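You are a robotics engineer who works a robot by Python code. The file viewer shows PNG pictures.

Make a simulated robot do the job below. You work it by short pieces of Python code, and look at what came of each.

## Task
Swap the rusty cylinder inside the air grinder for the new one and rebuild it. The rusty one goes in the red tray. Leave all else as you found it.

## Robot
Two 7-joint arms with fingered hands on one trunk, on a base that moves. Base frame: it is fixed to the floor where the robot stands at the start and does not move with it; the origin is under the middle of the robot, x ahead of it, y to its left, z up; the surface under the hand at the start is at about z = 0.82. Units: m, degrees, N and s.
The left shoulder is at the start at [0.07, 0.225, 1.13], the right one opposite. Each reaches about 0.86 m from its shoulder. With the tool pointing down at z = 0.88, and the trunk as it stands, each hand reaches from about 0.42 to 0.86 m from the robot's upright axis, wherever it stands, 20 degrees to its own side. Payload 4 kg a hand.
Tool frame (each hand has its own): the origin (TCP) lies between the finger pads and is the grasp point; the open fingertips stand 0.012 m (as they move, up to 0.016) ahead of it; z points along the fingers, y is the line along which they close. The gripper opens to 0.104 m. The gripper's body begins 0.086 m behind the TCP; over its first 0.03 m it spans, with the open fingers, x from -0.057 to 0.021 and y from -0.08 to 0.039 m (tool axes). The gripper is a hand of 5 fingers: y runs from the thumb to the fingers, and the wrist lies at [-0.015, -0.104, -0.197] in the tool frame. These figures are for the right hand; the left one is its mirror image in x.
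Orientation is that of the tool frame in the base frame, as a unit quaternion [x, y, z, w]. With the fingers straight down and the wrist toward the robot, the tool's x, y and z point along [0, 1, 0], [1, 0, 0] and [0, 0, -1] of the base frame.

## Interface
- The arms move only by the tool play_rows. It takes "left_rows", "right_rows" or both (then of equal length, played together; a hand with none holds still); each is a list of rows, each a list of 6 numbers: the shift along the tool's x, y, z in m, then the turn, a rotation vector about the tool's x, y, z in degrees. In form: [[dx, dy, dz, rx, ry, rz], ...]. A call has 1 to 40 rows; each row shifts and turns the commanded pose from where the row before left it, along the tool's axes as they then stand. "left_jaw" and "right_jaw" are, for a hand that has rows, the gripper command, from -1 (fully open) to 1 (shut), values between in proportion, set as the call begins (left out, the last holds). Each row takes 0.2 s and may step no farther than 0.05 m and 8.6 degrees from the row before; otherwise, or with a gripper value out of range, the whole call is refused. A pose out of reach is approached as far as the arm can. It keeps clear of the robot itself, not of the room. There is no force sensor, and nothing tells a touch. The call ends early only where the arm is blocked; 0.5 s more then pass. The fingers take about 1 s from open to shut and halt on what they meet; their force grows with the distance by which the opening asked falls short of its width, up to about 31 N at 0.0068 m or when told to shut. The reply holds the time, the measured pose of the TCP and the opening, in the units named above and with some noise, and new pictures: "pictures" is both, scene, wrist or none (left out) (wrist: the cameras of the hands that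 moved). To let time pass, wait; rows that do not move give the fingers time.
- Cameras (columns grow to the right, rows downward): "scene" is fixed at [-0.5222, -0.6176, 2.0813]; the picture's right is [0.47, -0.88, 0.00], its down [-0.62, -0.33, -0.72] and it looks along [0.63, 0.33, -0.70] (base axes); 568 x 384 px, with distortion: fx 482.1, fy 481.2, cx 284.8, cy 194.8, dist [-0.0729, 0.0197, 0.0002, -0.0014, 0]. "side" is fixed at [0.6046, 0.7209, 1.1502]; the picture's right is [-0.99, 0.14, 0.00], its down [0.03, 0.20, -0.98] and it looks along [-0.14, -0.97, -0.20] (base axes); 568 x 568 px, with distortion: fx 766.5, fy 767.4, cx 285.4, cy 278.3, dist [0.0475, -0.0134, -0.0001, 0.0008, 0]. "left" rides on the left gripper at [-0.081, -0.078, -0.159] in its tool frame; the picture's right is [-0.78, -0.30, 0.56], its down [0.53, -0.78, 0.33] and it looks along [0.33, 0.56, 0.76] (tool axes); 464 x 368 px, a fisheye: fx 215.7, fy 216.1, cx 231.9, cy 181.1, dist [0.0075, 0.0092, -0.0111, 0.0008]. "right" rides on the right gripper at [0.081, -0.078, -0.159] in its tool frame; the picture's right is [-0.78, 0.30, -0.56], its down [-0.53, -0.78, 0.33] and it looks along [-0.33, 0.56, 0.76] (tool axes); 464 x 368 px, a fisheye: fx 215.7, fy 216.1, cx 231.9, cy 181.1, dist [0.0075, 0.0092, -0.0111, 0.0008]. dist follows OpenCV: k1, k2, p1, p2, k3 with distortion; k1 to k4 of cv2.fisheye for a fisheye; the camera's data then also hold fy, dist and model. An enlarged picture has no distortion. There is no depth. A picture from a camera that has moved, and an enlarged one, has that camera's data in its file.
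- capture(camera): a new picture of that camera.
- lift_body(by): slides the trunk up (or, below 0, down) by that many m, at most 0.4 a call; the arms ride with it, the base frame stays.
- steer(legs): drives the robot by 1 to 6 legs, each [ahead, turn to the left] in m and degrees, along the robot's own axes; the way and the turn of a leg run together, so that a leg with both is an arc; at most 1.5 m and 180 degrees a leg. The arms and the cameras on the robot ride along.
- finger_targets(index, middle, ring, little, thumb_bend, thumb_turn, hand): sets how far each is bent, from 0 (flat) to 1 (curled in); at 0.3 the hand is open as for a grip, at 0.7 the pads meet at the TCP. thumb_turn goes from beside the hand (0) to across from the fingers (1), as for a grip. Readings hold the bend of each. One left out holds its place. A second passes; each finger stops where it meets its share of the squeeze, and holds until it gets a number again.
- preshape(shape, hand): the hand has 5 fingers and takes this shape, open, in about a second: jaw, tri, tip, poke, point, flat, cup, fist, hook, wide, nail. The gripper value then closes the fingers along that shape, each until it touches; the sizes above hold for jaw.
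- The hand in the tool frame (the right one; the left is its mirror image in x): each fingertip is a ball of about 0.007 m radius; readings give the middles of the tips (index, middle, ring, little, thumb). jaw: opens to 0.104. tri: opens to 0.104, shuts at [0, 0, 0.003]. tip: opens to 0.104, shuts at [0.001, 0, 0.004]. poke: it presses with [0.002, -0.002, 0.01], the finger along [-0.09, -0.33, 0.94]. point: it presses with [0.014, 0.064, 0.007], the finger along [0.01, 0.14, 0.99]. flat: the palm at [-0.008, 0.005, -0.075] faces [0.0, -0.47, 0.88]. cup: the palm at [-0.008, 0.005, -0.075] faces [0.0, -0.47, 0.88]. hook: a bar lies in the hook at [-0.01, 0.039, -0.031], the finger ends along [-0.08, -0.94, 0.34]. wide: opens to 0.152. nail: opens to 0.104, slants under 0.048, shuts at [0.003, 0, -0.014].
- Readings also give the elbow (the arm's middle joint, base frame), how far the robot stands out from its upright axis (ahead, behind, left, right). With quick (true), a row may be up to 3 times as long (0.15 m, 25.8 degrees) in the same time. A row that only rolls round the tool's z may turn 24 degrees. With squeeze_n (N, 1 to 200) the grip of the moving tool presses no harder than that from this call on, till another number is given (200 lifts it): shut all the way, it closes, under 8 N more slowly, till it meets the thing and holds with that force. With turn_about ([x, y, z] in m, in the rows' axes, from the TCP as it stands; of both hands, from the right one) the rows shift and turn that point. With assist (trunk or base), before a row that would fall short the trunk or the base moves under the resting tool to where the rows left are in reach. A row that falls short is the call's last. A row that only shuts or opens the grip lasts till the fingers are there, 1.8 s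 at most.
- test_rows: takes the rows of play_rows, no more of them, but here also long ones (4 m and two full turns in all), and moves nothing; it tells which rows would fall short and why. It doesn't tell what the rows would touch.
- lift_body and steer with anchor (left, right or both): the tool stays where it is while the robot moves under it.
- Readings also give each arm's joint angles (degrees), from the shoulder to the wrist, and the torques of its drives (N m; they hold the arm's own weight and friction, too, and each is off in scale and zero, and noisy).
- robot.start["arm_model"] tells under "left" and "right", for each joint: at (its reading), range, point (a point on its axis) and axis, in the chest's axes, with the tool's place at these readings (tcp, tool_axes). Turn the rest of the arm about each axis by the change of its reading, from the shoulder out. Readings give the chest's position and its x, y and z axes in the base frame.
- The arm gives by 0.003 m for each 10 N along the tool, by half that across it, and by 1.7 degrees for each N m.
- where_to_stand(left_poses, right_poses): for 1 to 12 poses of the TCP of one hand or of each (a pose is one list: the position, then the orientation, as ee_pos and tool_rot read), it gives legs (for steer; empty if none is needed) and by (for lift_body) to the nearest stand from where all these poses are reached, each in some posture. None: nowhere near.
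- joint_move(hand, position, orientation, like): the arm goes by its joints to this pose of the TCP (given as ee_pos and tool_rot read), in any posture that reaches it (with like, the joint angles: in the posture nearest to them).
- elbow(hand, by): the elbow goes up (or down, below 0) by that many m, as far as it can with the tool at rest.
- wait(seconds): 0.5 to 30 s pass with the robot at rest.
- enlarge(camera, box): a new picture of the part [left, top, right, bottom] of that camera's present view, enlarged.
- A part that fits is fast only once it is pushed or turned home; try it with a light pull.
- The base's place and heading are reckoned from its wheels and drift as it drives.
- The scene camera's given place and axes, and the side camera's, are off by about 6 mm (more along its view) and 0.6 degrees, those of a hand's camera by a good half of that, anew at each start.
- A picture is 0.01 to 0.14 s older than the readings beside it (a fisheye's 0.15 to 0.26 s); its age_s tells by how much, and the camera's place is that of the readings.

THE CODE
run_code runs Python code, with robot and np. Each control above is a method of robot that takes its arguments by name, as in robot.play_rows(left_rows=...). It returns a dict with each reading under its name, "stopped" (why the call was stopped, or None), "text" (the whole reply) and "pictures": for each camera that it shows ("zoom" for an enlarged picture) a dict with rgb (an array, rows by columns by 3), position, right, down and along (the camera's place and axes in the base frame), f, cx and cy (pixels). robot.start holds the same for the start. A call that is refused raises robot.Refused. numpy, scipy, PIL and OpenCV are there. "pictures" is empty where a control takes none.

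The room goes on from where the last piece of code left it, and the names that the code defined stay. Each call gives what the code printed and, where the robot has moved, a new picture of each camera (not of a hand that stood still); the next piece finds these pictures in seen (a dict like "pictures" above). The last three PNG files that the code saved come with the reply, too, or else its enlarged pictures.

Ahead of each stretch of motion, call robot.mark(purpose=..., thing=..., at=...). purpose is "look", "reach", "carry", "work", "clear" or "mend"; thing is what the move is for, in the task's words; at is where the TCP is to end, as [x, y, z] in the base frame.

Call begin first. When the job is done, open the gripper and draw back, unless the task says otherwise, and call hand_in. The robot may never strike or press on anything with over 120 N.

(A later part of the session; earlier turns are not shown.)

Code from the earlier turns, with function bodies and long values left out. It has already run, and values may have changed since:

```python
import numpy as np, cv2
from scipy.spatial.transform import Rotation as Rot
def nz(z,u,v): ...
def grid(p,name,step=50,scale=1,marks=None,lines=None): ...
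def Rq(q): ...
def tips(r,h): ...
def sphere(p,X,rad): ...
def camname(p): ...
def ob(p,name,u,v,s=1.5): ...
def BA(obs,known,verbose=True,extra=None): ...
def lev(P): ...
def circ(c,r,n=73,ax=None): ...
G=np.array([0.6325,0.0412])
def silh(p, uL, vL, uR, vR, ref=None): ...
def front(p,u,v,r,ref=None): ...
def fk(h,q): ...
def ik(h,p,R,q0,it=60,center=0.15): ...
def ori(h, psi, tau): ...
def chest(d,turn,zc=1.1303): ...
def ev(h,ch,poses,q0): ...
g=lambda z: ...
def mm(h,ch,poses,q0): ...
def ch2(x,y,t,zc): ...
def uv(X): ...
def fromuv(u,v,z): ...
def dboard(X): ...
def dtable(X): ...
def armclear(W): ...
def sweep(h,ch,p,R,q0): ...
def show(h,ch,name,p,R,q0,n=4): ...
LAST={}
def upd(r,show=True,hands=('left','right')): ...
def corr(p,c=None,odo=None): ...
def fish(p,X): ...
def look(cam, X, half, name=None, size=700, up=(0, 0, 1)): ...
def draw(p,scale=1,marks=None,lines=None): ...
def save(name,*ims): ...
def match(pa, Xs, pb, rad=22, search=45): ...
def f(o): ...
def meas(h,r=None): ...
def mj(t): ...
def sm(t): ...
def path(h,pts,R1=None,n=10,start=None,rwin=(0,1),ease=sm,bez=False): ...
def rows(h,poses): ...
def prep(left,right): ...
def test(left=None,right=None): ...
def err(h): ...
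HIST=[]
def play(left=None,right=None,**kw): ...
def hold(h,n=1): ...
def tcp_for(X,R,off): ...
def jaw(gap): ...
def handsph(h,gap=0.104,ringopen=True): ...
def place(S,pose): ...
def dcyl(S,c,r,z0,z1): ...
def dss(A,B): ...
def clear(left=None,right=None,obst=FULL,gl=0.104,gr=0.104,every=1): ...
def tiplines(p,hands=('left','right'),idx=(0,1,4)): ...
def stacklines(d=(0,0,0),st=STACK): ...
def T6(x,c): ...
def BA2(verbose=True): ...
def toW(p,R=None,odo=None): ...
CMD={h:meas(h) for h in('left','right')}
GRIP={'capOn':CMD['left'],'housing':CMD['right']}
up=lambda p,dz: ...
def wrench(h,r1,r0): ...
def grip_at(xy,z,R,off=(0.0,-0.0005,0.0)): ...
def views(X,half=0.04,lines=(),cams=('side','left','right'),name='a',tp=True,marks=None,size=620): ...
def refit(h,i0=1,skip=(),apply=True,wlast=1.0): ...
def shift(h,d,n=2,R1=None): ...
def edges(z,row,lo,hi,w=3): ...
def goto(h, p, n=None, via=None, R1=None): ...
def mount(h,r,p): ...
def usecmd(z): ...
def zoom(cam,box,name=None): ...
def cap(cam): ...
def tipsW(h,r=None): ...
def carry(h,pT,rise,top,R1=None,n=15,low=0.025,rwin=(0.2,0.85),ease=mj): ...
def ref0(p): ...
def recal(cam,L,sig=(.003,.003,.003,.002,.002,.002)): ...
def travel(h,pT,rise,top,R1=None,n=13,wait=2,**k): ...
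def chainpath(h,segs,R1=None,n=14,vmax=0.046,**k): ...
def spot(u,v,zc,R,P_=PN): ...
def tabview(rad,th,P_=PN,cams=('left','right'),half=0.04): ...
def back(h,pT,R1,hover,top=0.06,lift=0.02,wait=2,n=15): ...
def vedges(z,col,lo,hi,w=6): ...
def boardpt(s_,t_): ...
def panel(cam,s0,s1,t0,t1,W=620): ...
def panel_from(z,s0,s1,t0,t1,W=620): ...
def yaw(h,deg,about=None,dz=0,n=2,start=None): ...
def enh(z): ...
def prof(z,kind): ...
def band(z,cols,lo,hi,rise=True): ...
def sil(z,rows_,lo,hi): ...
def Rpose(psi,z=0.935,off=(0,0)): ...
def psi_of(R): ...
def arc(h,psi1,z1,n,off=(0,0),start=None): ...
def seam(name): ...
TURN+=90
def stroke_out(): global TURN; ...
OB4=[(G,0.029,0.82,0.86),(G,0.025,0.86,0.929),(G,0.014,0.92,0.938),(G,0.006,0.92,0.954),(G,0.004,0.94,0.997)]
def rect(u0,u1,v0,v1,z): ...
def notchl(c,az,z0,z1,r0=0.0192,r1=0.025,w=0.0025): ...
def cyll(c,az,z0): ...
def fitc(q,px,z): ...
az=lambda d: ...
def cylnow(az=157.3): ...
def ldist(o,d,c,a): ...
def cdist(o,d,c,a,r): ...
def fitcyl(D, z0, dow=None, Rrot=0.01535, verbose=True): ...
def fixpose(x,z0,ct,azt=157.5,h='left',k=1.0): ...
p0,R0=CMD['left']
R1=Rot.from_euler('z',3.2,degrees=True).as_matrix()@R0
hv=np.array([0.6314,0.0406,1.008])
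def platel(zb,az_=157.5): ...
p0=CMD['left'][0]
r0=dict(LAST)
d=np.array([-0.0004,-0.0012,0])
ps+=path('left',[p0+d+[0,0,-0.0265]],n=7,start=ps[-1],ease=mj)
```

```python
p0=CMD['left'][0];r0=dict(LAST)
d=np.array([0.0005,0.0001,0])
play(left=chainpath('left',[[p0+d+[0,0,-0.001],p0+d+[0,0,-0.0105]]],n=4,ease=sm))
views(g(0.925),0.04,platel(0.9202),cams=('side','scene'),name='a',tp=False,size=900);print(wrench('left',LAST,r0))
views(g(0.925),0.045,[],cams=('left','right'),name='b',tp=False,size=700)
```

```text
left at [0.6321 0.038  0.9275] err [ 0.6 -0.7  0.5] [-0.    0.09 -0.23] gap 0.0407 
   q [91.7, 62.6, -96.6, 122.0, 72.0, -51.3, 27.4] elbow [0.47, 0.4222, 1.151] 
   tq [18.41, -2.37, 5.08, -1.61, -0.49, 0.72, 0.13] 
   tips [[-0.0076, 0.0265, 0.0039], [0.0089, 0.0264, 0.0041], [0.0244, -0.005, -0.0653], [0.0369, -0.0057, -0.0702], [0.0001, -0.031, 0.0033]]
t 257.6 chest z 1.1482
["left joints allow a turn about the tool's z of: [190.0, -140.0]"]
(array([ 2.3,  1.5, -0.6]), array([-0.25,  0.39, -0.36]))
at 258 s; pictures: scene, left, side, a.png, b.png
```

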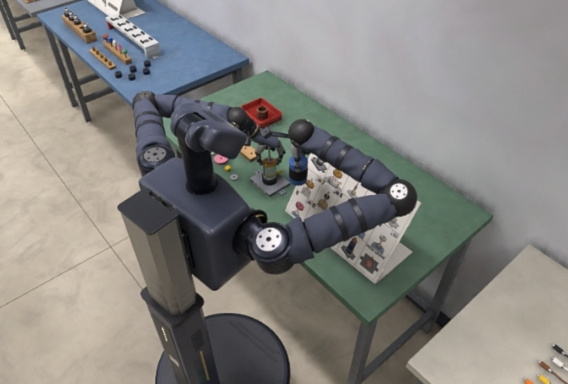

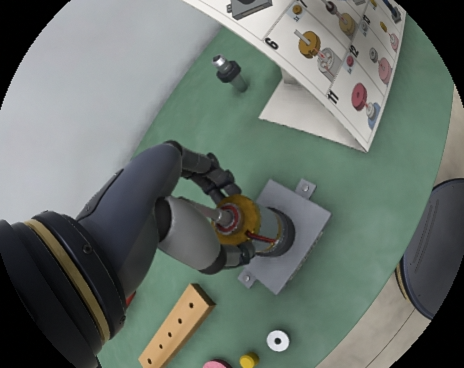

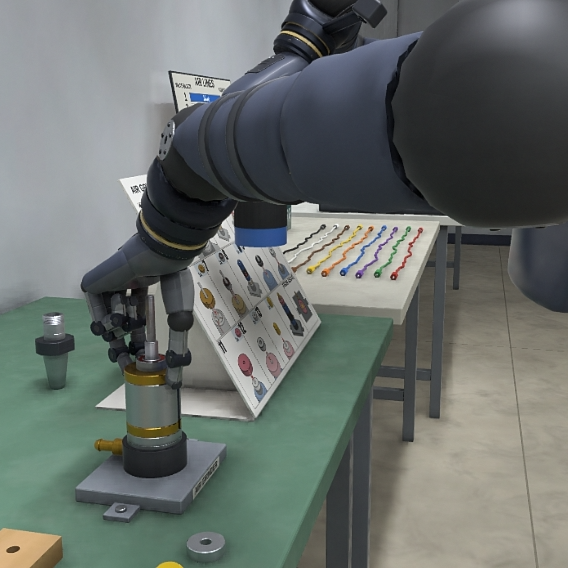

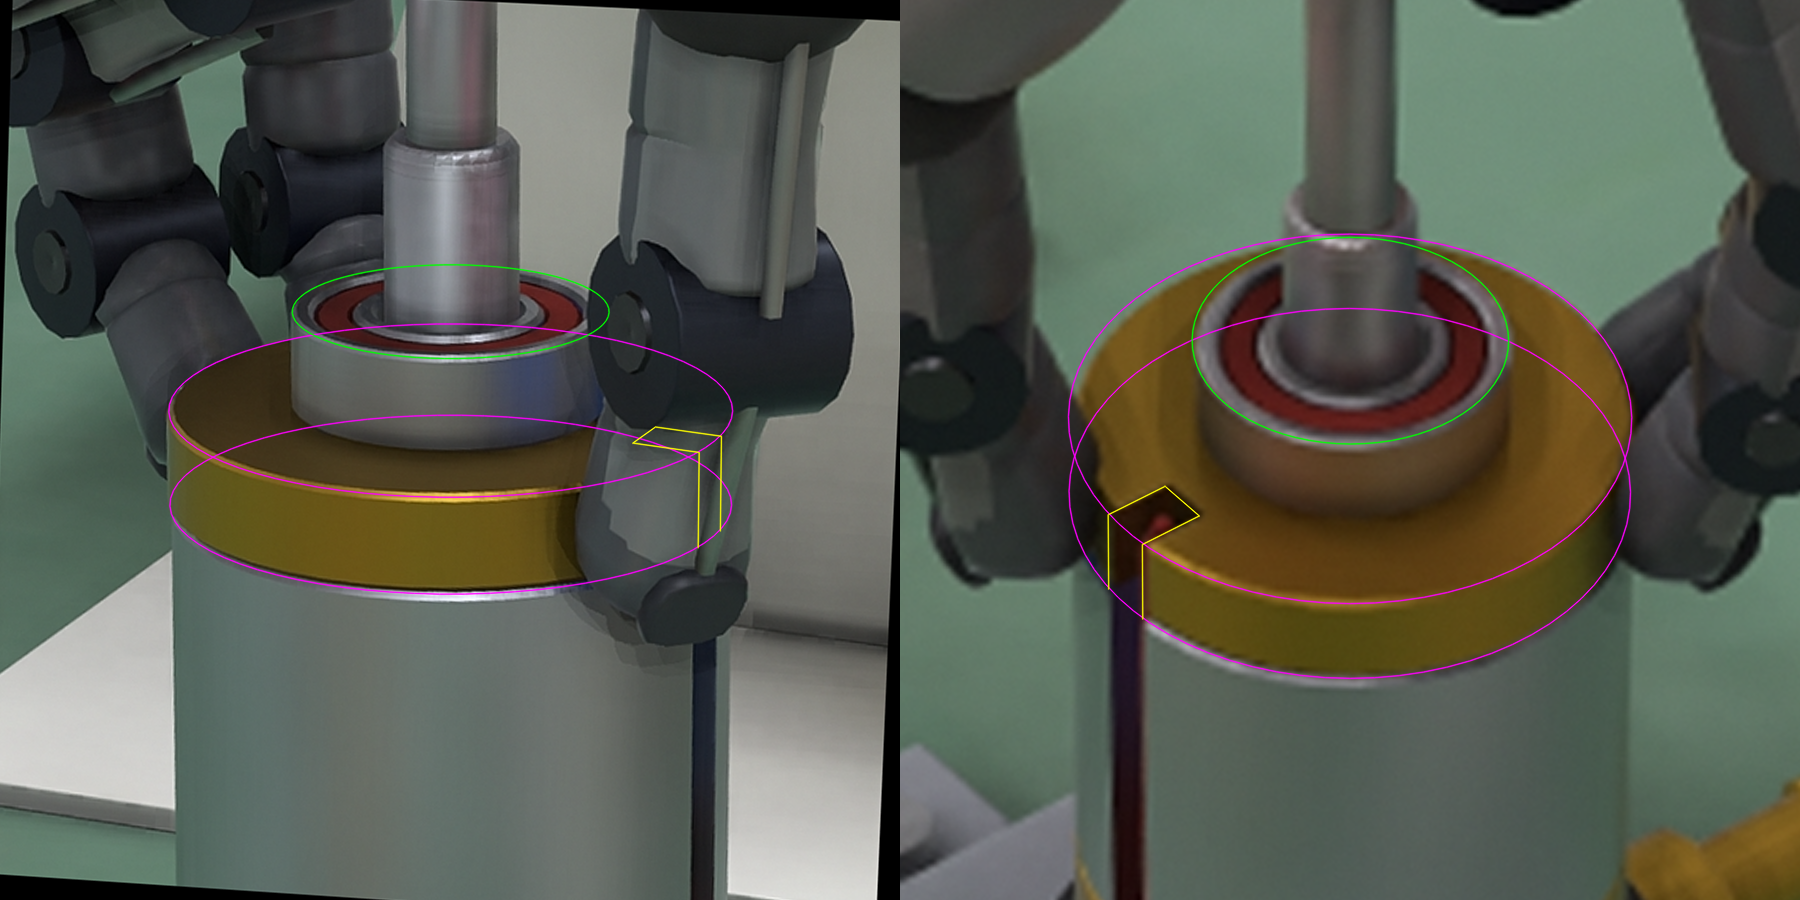

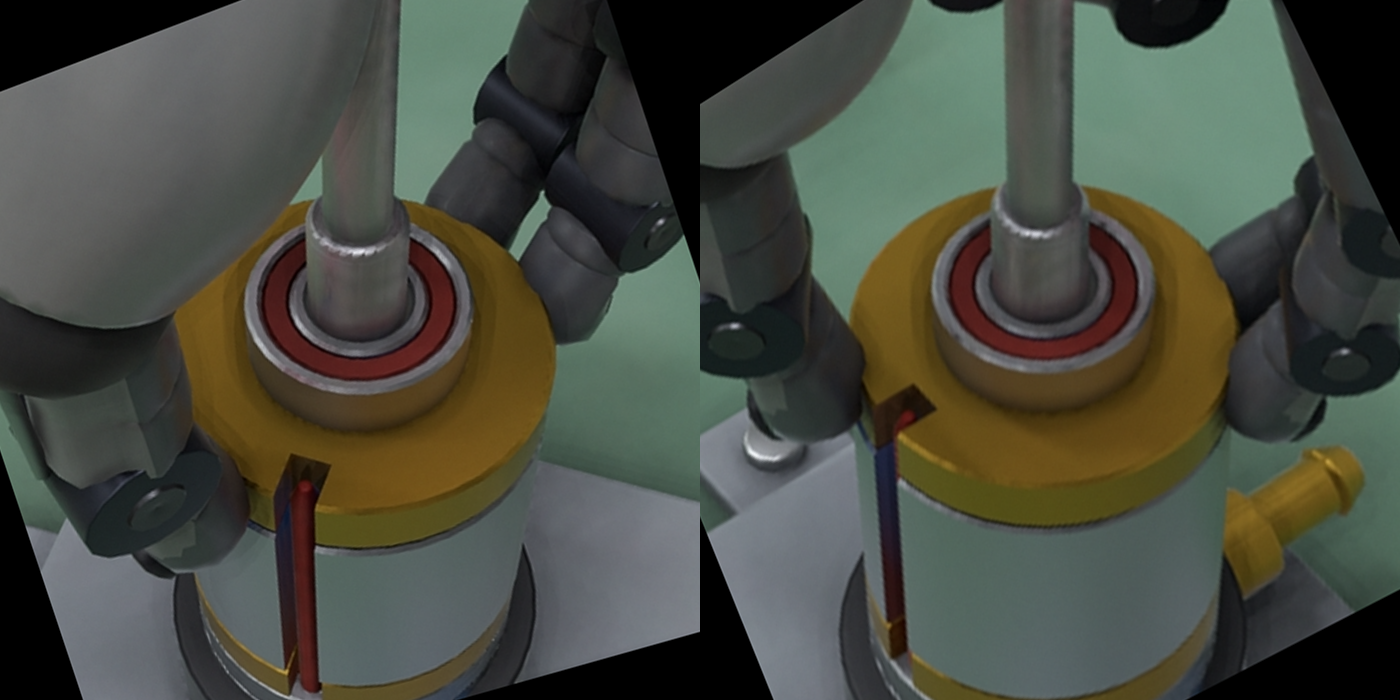

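```python
GRIP['P_on2']=CMD['left']
for i,(c_,l_) in enumerate(HIST):
    if l_['time_s']>70 and l_['time_s']<205:
        print(i,l_['time_s'],'L',np.round(c_['left'][0],4),round(psi_of(c_['left'][1])),l_['left_shape'],l_['left_finger_gap'],'| R',np.round(c_['right'][0],4),round(psi_of(c_['right'][1]),1),l_['right_finger_gap'])
```

```text
31 72.7 L [0.6712 0.3332 0.8138] -28 nail 0.0233 | R [ 0.5149 -0.1338  1.0852] 19.9 0.1036
32 78.0 L [0.6335 0.0409 0.9378] -40 nail 0.0401 | R [ 0.5149 -0.1338  1.0852] 19.9 0.1036
33 78.5 L [0.6323 0.0396 0.9374] -40 nail 0.0401 | R [ 0.5149 -0.1338  1.0852] 19.9 0.1036
34 79.8 L [0.6323 0.0396 0.9374] -40 nail 0.0273 | R [ 0.5149 -0.1338  1.0852] 19.9 0.1036
35 80.7 L [0.6323 0.0396 0.9424] -40 nail 0.0267 | R [ 0.5149 -0.1338  1.0852] 19.9 0.1036
36 87.3 L [0.6874 0.373  0.8143] -28 nail 0.0256 | R [0.6322 0.0411 0.9355] 19.9 0.0765
37 90.4 L [0.69 0.2  1.  ] -40 nail 0.0413 | R [0.6312 0.0411 0.935 ] 19.9 0.0481
38 91.0 L [0.69 0.2  1.  ] -40 nail 0.0413 | R [0.6312 0.0411 0.94  ] 19.9 0.0479
39 91.9 L [0.69 0.2  1.  ] -40 nail 0.0413 | R [0.6312 0.0411 0.946 ] 19.9 0.0422
40 93.4 L [0.69 0.2  1.  ] -40 nail 0.0413 | R [0.6312 0.041  0.939 ] 26.9 0.0424
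41 95.0 L [0.69 0.2  1.  ] -40 nail 0.0413 | R [0.6322 0.0411 0.953 ] 19.9 0.0404
42 97.1 L [0.69 0.2  1.  ] -40 nail 0.0413 | R [0.6323 0.041  0.9395] 41.9 0.0405
43 97.7 L [0.69 0.2  1.  ] -40 nail 0.0413 | R [0.6323 0.041  0.9435] 41.9 0.0396
44 100.9 L [0.69 0.2  1.  ] -40 nail 0.0413 | R [0.6323 0.0414 0.935 ] -36.0 0.0743
45 105.3 L [0.69 0.2  1.  ] -40 nail 0.0413 | R [0.6323 0.041  0.938 ] 54.0 0.0494
46 193.0 L [0.69 0.2  1.  ] -40 nail 0.0413 | R [ 0.5149 -0.1338  1.0872] 19.9 0.0475
47 197.3 L [0.6318 0.0414 0.9293] -55 tri 0.0613 | R [ 0.5149 -0.1338  1.0852] 19.9 0.0475
48 197.6 L [0.6312 0.0408 0.928 ] -55 tri 0.0613 | R [ 0.5149 -0.1338  1.0852] 19.9 0.0475
49 199.1 L [0.6312 0.0408 0.928 ] -55 tri 0.0431 | R [ 0.5149 -0.1338  1.0852] 19.9 0.0464
50 200.0 L [0.6312 0.0408 0.933 ] -55 tri 0.0427 | R [ 0.5149 -0.1338  1.0852] 19.9 0.0464
51 204.3 L [0.5901 0.1731 0.839 ] -55 tri 0.0416 | R [ 0.5149 -0.1338  1.0852] 19.9 0.0457
52 204.8 L [0.5901 0.1731 0.8377] -55 tri 0.0415 | R [ 0.5149 -0.1338  1.0852] 19.9 0.0457
at 258 s; pictures: none, as the robot has not moved
```

```python
import linecache
ks=sorted([k for k in linecache.cache if str(k).startswith('code')],key=lambda s:int(s[4:]))
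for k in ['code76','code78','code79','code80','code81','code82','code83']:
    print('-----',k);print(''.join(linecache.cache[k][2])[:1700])
print(TURN,GRIP['H_free'],GRIP['park2'])
```

```text
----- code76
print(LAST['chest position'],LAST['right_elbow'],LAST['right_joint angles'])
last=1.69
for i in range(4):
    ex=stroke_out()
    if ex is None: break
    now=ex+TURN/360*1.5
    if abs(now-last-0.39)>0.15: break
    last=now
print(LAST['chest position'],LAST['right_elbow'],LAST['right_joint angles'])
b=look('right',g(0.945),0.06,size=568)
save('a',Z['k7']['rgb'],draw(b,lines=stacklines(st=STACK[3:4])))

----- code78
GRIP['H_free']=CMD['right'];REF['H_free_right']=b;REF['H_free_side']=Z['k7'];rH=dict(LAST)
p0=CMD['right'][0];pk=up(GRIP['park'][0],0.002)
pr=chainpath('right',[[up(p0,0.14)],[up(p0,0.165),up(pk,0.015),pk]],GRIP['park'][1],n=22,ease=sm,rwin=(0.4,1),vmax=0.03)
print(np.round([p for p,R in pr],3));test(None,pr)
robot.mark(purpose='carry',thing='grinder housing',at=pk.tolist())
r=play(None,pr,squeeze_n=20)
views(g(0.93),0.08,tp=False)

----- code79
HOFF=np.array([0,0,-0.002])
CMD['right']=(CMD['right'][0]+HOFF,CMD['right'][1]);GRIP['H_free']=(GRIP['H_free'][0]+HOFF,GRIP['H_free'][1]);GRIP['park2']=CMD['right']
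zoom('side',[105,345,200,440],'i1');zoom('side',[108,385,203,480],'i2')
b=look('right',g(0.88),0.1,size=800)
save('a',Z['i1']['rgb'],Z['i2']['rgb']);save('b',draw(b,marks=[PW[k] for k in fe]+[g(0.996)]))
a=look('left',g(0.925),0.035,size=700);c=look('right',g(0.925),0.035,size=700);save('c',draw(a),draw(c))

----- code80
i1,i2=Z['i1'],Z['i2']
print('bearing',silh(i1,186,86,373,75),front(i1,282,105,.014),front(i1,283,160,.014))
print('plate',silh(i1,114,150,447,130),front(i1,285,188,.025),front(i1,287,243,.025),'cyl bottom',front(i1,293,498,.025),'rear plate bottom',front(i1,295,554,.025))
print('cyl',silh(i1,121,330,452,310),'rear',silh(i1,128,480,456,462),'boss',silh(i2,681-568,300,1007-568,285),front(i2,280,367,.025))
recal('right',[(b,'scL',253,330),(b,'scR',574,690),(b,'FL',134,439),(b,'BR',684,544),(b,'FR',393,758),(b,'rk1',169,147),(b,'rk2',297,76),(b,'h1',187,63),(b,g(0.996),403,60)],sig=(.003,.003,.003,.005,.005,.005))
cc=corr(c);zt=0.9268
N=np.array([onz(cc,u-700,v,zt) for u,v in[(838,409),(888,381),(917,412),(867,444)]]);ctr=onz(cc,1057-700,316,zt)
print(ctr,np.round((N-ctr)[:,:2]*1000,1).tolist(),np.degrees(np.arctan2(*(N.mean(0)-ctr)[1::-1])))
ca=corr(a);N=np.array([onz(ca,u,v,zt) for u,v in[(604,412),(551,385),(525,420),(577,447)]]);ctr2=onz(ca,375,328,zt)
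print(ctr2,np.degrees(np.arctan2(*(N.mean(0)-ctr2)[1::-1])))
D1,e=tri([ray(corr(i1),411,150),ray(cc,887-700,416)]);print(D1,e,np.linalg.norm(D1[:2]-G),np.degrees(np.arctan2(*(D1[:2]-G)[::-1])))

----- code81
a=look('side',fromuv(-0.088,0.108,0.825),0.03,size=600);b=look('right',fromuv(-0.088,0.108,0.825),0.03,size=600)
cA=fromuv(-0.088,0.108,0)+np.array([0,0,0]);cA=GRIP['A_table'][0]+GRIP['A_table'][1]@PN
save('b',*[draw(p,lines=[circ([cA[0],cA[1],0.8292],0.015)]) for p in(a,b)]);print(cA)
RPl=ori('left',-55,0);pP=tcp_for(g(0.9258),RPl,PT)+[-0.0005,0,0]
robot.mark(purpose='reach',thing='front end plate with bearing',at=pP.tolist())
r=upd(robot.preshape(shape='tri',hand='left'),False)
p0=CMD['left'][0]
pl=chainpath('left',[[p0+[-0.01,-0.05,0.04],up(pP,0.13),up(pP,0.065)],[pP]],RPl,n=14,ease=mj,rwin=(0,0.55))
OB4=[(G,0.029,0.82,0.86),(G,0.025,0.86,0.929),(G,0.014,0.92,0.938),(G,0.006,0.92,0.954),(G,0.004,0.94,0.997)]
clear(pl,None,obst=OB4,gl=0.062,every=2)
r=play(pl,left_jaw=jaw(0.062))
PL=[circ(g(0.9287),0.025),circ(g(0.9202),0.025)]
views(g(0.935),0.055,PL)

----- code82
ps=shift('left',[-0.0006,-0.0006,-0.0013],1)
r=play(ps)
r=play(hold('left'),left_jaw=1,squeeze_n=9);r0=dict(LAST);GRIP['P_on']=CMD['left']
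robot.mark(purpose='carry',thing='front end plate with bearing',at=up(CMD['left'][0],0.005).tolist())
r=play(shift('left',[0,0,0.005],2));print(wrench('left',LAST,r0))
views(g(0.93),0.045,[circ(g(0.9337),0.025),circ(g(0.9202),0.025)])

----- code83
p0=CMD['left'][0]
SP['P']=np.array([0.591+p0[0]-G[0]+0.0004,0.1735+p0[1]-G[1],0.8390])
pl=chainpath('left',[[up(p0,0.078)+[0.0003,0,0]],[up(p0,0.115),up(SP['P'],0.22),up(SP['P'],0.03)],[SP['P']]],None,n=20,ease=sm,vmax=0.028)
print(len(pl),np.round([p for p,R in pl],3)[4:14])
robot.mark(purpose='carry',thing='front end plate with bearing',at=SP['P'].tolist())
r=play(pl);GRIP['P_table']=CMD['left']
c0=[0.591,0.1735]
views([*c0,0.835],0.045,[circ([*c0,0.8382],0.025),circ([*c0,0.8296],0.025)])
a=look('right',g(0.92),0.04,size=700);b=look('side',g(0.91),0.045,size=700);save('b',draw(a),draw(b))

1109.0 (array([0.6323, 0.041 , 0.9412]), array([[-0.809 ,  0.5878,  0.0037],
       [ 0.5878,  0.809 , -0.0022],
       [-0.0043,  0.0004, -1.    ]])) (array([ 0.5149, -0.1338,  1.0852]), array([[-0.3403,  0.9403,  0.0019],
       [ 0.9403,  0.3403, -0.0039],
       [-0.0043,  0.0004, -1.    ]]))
at 258 s; pictures: none, as the robot has not moved
```

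```python
p0,R0=CMD['left'];e38=np.array([np.cos(np.radians(40)),np.sin(np.radians(40)),0])
WAIT=np.array([0.69,0.2,1.0]);RW=ori('left',-40,10)
a=p0+0.012*e38+[0,0,0.022]
pl=chainpath('left',[[up(p0,0.012),a],[a+0.04*e38+[0,0,0.03],WAIT+[0,-0.05,0],WAIT]],RW,n=12,ease=mj,rwin=(0.35,1))
pH,RH=GRIP['H_free'];pr0=CMD['right'][0]
hz=0.935+0.0755
hiR=np.array([pH[0],pH[1],1.072])
pr=hold('right',6)+chainpath('right',[[pr0+[0.05,0.075,0.004],up(hiR,0.025),hiR],[[pH[0],pH[1],hz]]],RH,n=17,ease=mj,rwin=(0.05,0.65),vmax=0.032)
print(np.round([p for p,R in pr[6:]],4))
clear(pl,pr,obst=OB4,gl=0.066,gr=0.046,every=1);test(pl,pr)
```

```text
[[ 0.5152 -0.1334  1.0852]
 [ 0.517  -0.1307  1.0853]
 [ 0.5213 -0.1242  1.0857]
 [ 0.5286 -0.1133  1.0863]
 [ 0.5389 -0.0979  1.0871]
 [ 0.5519 -0.0784  1.0881]
 [ 0.5671 -0.0558  1.0891]
 [ 0.5837 -0.0311  1.0895]
 [ 0.6008 -0.0057  1.089 ]
 [ 0.6174  0.0188  1.0864]
 [ 0.6314  0.0395  1.0768]
 [ 0.6323  0.041   1.0537]
 [ 0.6323  0.041   1.0351]
 [ 0.6323  0.041   1.022 ]
 [ 0.6323  0.041   1.0143]
 [ 0.6323  0.041   1.011 ]
 [ 0.6323  0.041   1.0105]]
 0 hands  130 | L [0.632 0.039 0.928] board  101 table   97 obst    6 | R [ 0.515 -0.134  1.085] board   60 table  254 obst  192
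 1 hands  129 | L [0.632 0.039 0.934] board  101 table  103 obst    7 | R [ 0.515 -0.134  1.085] board   60 table  254 obst  192
 2 hands  130 | L [0.638 0.044 0.946] board  107 table  114 obst   13 | R [ 0.515 -0.134  1.085] board   60 table  254 obst  192
 3 hands  139 | L [0.65  0.056 0.958] board  123 table  127 obst   24 | R [ 0.515 -0.134  1.085] board   60 table  254 obst  192
 4 hands  158 | L [0.663 0.077 0.971] board  147 table  139 obst   39 | R [ 0.515 -0.134  1.085] board   60 table  254 obst  192
 5 hands  185 | L [0.673 0.103 0.982] board  177 table  150 obst   57 | R [ 0.515 -0.134  1.085] board   60 table  254 obst  192
 6 hands  214 | L [0.681 0.132 0.991] board  208 table  159 obst   80 | R [ 0.515 -0.133  1.085] board   59 table  254 obst  191
 7 hands  238 | L [0.687 0.158 0.996] board  238 table  164 obst  103 | R [ 0.517 -0.131  1.085] board   59 table  254 obst  188
 8 hands  251 | L [0.689 0.179 0.999] board  262 table  166 obst  121 | R [ 0.521 -0.124  1.086] board   59 table  254 obst  181
 9 hands  251 | L [0.69  0.193 1.   ] board  278 table  167 obst  132 | R [ 0.529 -0.113  1.086] board   57 table  255 obst  169
10 hands  239 | L [0.69  0.199 1.   ] board  285 table  167 obst  138 | R [ 0.539 -0.098  1.087] board   56 table  256 obst  152
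11 hands  217 | L [0.69 0.2  1.  ] board  287 table  167 obst  139 | R [ 0.552 -0.078  1.088] board   62 table  257 obst  131
12 hands  192 | L [0.69 0.2  1.  ] board  287 table  167 obst  139 | R [ 0.567 -0.056  1.089] board   81 table  258 obst  111
13 hands  165 | L [0.69 0.2  1.  ] board  287 table  167 obst  139 | R [ 0.584 -0.031  1.09 ] board  106 table  258 obst   97
14 hands  141 | L [0.69 0.2  1.  ] board  287 table  167 obst  139 | R [ 0.601 -0.006  1.089] board  111 table  258 obst   85
15 hands  117 | L [0.69 0.2  1.  ] board  287 table  167 obst  139 | R [0.617 0.019 1.086] board  123 table  255 obst   79
16 hands   90 | L [0.69 0.2  1.  ] board  287 table  167 obst  139 | R [0.631 0.04  1.077] board  135 table  245 obst   73
17 hands   82 | L [0.69 0.2  1.  ] board  287 table  167 obst  139 | R [0.632 0.041 1.054] board  125 table  222 obst   53
18 hands   78 | L [0.69 0.2  1.  ] board  287 table  167 obst  139 | R [0.632 0.041 1.035] board  113 table  204 obst   37
19 hands   77 | L [0.69 0.2  1.  ] board  287 table  167 obst  139 | R [0.632 0.041 1.022] board  105 table  191 obst   27
20 hands   78 | L [0.69 0.2  1.  ] board  287 table  167 obst  139 | R [0.632 0.041 1.014] board  100 table  183 obst   23
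21 hands   78 | L [0.69 0.2  1.  ] board  287 table  167 obst  139 | R [0.632 0.041 1.011] board   98 table  180 obst   21
22 hands   78 | L [0.69 0.2  1.  ] board  287 table  167 obst  139 | R [0.632 0.041 1.01 ] board   98 table  179 obst   21
left_rows 23 max step 0.0308 2.92
right_rows 23 max step 0.0306 4.96
every row is in reach
left fingertips at the last pose, as now bent (base frame): [[0.706, 0.181, 0.997], [0.718, 0.193, 0.994], [0.711, 0.235, 1.06], [0.719, 0.245, 1.062], [0.668, 0.224, 0.997]]
right fingertips at the last pose, as now bent (base frame): [[0.645, 0.076, 1.006], [0.659, 0.064, 1.006], [0.652, 0.027, 1.076], [0.66, 0.019, 1.08], [0.615, 0.019, 1.007]]
at 258 s; pictures: scene, side
```

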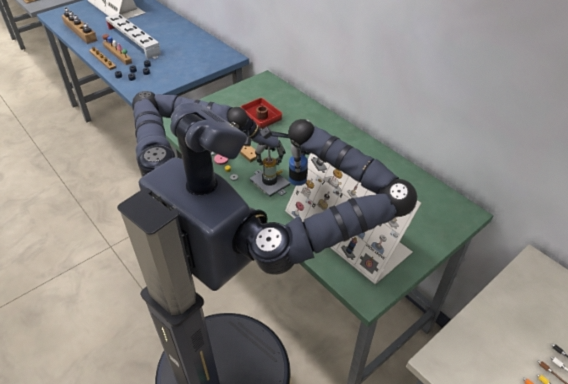

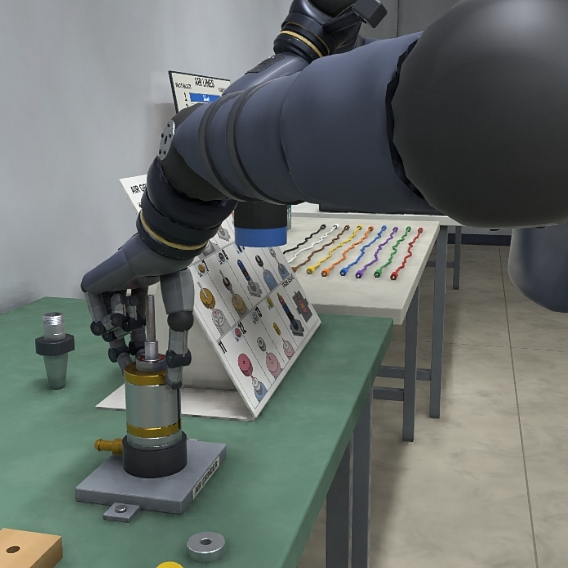

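```python
robot.mark(purpose='clear',thing='front plate with bearing',at=WAIT.tolist())
play(left=hold('left',1),left_jaw=jaw(0.066))
views(g(0.915),0.045,platel(0.9202),cams=('side','scene','right'),name='b',tp=False)
robot.mark(purpose='carry',thing='grinder housing',at=[float(v) for v in GRIP['H_free'][0]])
play(pl,pr)
def housl(zb): return [circ(g(zb),0.0295),circ(g(zb+0.085),0.0295)]
Sd=look('side',g(0.96),0.07,size=900);Sc=look('scene',g(0.96),0.07,size=900);Lf=look('left',g(0.96),0.07,size=900)
L=housl(0.9368)+[(circ(g(0.929),0.025),(0,255,0))]
save('a',draw(Sd,lines=L),draw(Sc,lines=L));save('c',draw(Lf,lines=L))
```

```text
left at [0.6319 0.0375 0.9271] err [ 0.4 -1.2  0.1] [-0.    0.09 -0.23] gap 0.0676 
   q [91.6, 62.5, -96.6, 122.0, 71.9, -51.3, 27.5] elbow [0.47, 0.4222, 1.151] 
   tq [18.74, -1.7, 4.89, -1.07, -0.43, 0.67, 0.2] 
   tips [[-0.009, 0.0404, 0.004], [0.0086, 0.04, 0.0042], [0.0246, -0.0068, -0.0559], [0.0365, -0.0068, -0.0641], [0.0003, -0.0405, 0.0021]]
t 259.1 chest z 1.1482
["left joints allow a turn about the tool's z of: [190.0, -140.0]"]
left at [0.6915 0.2007 1.0002] err [1.5 0.7 0.2] [-0.3   0.1  -0.06] gap 0.0677 
   q [96.0, 80.3, -89.0, 104.5, 103.5, -59.8, -0.7] elbow [0.3896, 0.4804, 1.1577] 
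   tq [15.58, -3.31, 5.32, -1.81, 0.12, 0.71, 0.16] 
   tips [[-0.009, 0.0404, 0.004], [0.0086, 0.04, 0.0042], [0.0246, -0.0068, -0.0559], [0.036, -0.0085, -0.0615], [0.0003, -0.0405, 0.0021]]
right at [0.6329 0.0413 1.0095] err [ 0.6  0.3 -1. ] [-0.05 -0.02 -0.2 ] gap 0.0454 
   q [93.5, 3.8, -83.8, 86.0, -97.1, 61.0, -163.1] elbow [0.4553, -0.3262, 1.1691] 
   tq [16.91, -0.23, 9.06, -0.96, -0.12, -0.78, -0.02] 
   tips [[0.0086, 0.0316, 0.0045], [-0.0093, 0.0307, 0.0036], [-0.0246, -0.0039, -0.0657], [-0.0359, -0.0067, -0.0709], [-0.0004, -0.0317, 0.0037]]
t 264.1 chest z 1.1481
["left joints allow a turn about the tool's z of: [150.0, -180.0]", "right joints allow a turn about the tool's z of: [90.0, 0.0]"]
at 264 s; pictures: scene, right, left, side, b.png, a.png, c.png
```

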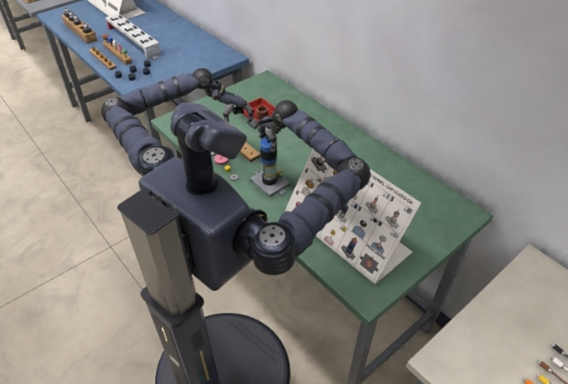

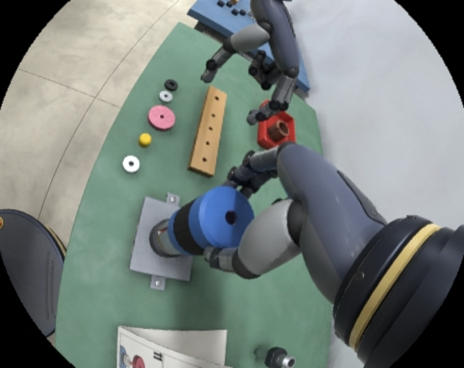

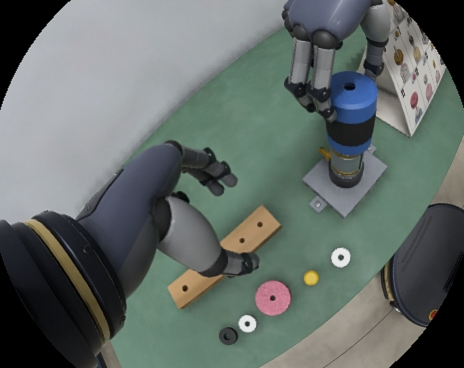

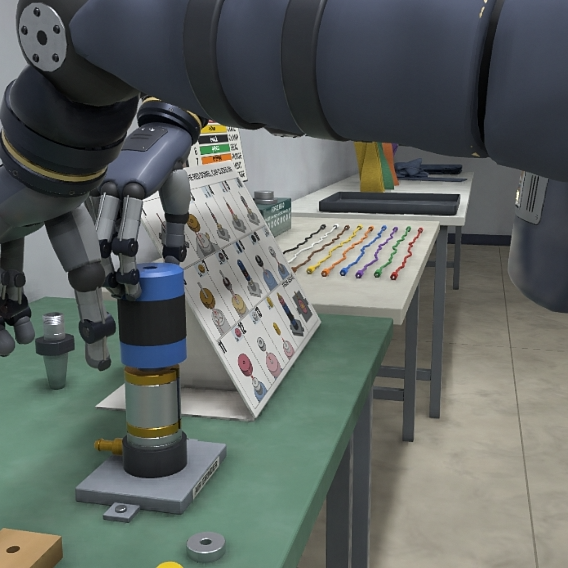

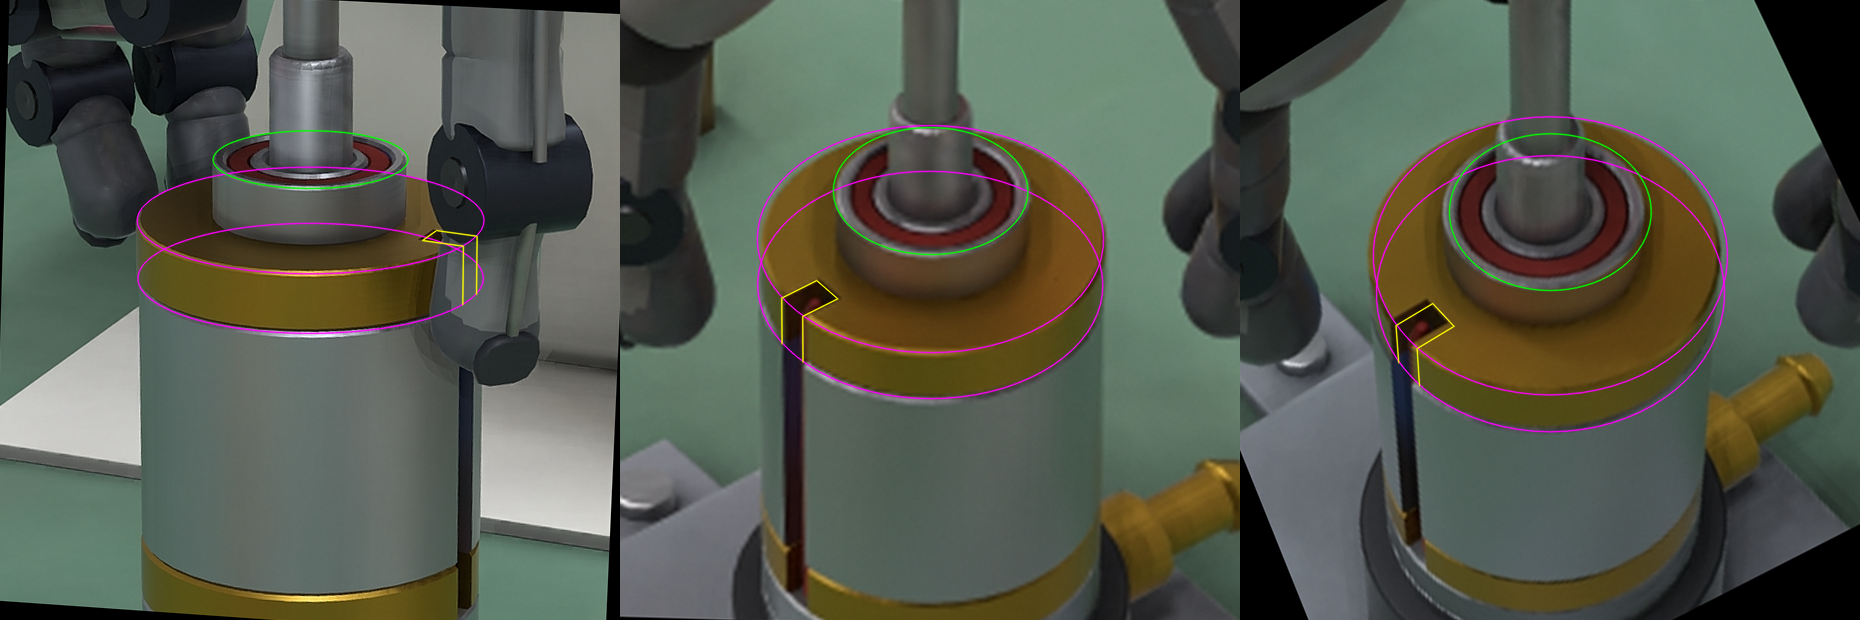

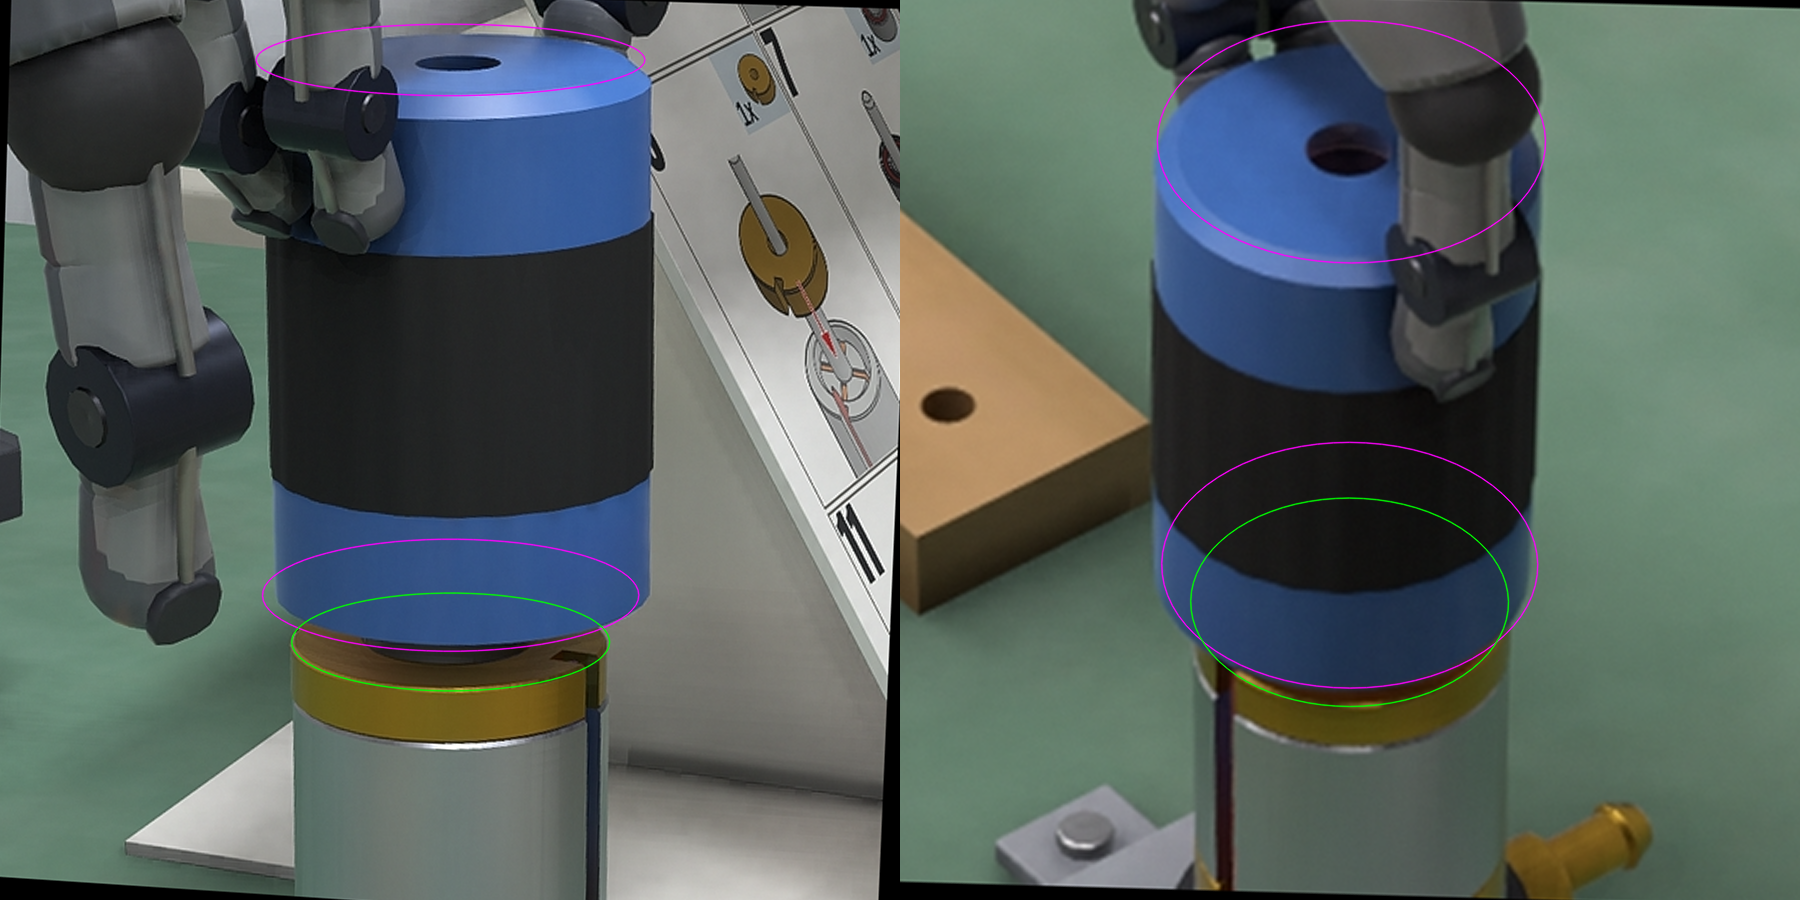

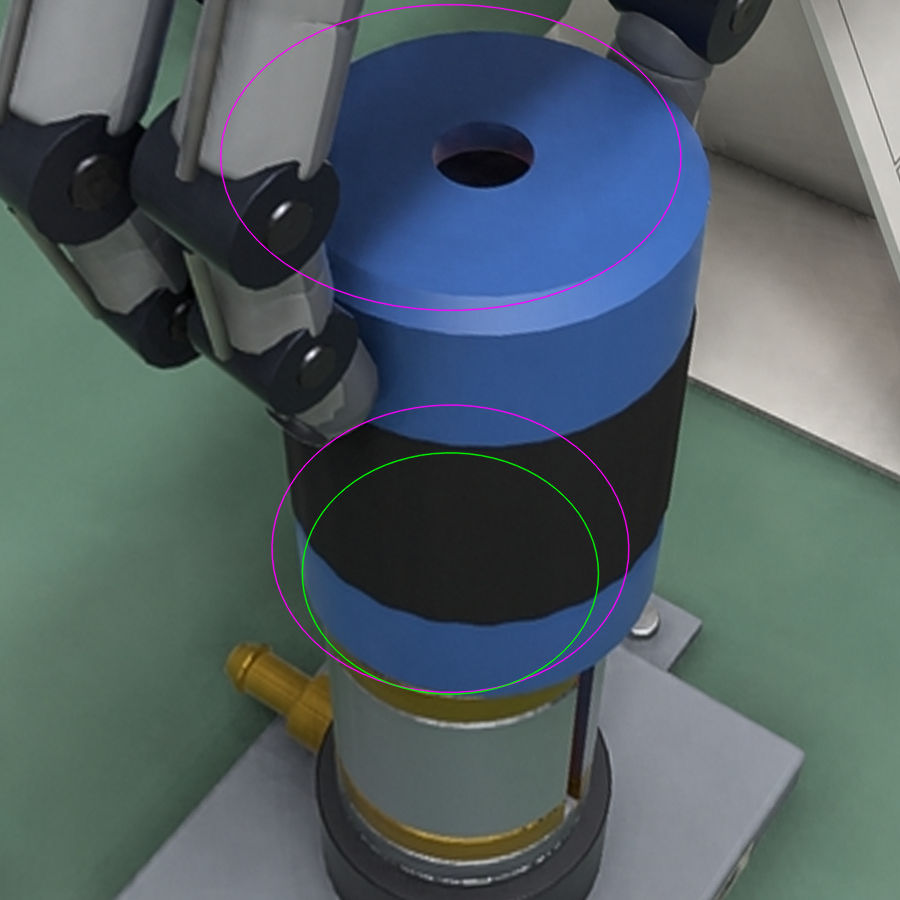

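```python
def fixH(cb,ct,zb,tz,h='right',H=0.085):
    # cb, ct: measured offsets (mm) of bottom and top from the axis; returns the hand pose that sets it upright on the axis with its bottom at tz
    c=np.array([G[0]+cb[0]/1e3,G[1]+cb[1]/1e3,zb]);a=np.array([(ct[0]-cb[0])/1e3,(ct[1]-cb[1])/1e3,H]);a/=np.linalg.norm(a)
    Rf=Rot.from_rotvec(np.cross(a,[0,0,1.])).as_matrix();p,R=CMD[h];return np.array(g(tz))+Rf@(p-c),Rf@R
p1,R1=fixH((-1.85,0.43),(-1.2,-0.1),0.9372,0.9315);print(p1)
play(None,path('right',[p1],R1,n=3))
Sd=look('side',g(0.96),0.07,size=900);Sc=look('scene',g(0.96),0.07,size=900)
L=housl(0.9315)+[(circ(g(0.9202),0.025),(0,255,0))]
save('a',draw(Sd,lines=L),draw(Sc,lines=L))
views(g(0.93),0.036,L,cams=('side','scene'),name='b',tp=False,size=900)
```

```text
[0.6336 0.041  1.0048]
right at [0.6344 0.0419 1.0041] err [ 0.8  0.9 -0.7] [-0.09  0.3  -0.2 ] gap 0.0454 
   q [93.2, 3.3, -84.5, 85.5, -97.8, 60.7, -163.1] elbow [0.4574, -0.3243, 1.1713] 
   tq [16.43, -0.43, 8.94, -1.26, -0.27, -0.9, -0.08] 
   tips [[0.0086, 0.0316, 0.0045], [-0.0093, 0.0307, 0.0036], [-0.0246, -0.0039, -0.0657], [-0.0359, -0.0067, -0.0709], [-0.0004, -0.0317, 0.0037]]
t 264.9 chest z 1.1481
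["right joints allow a turn about the tool's z of: [90.0, 0.0]"]
at 265 s; pictures: scene, right, side, a.png, b.png
```

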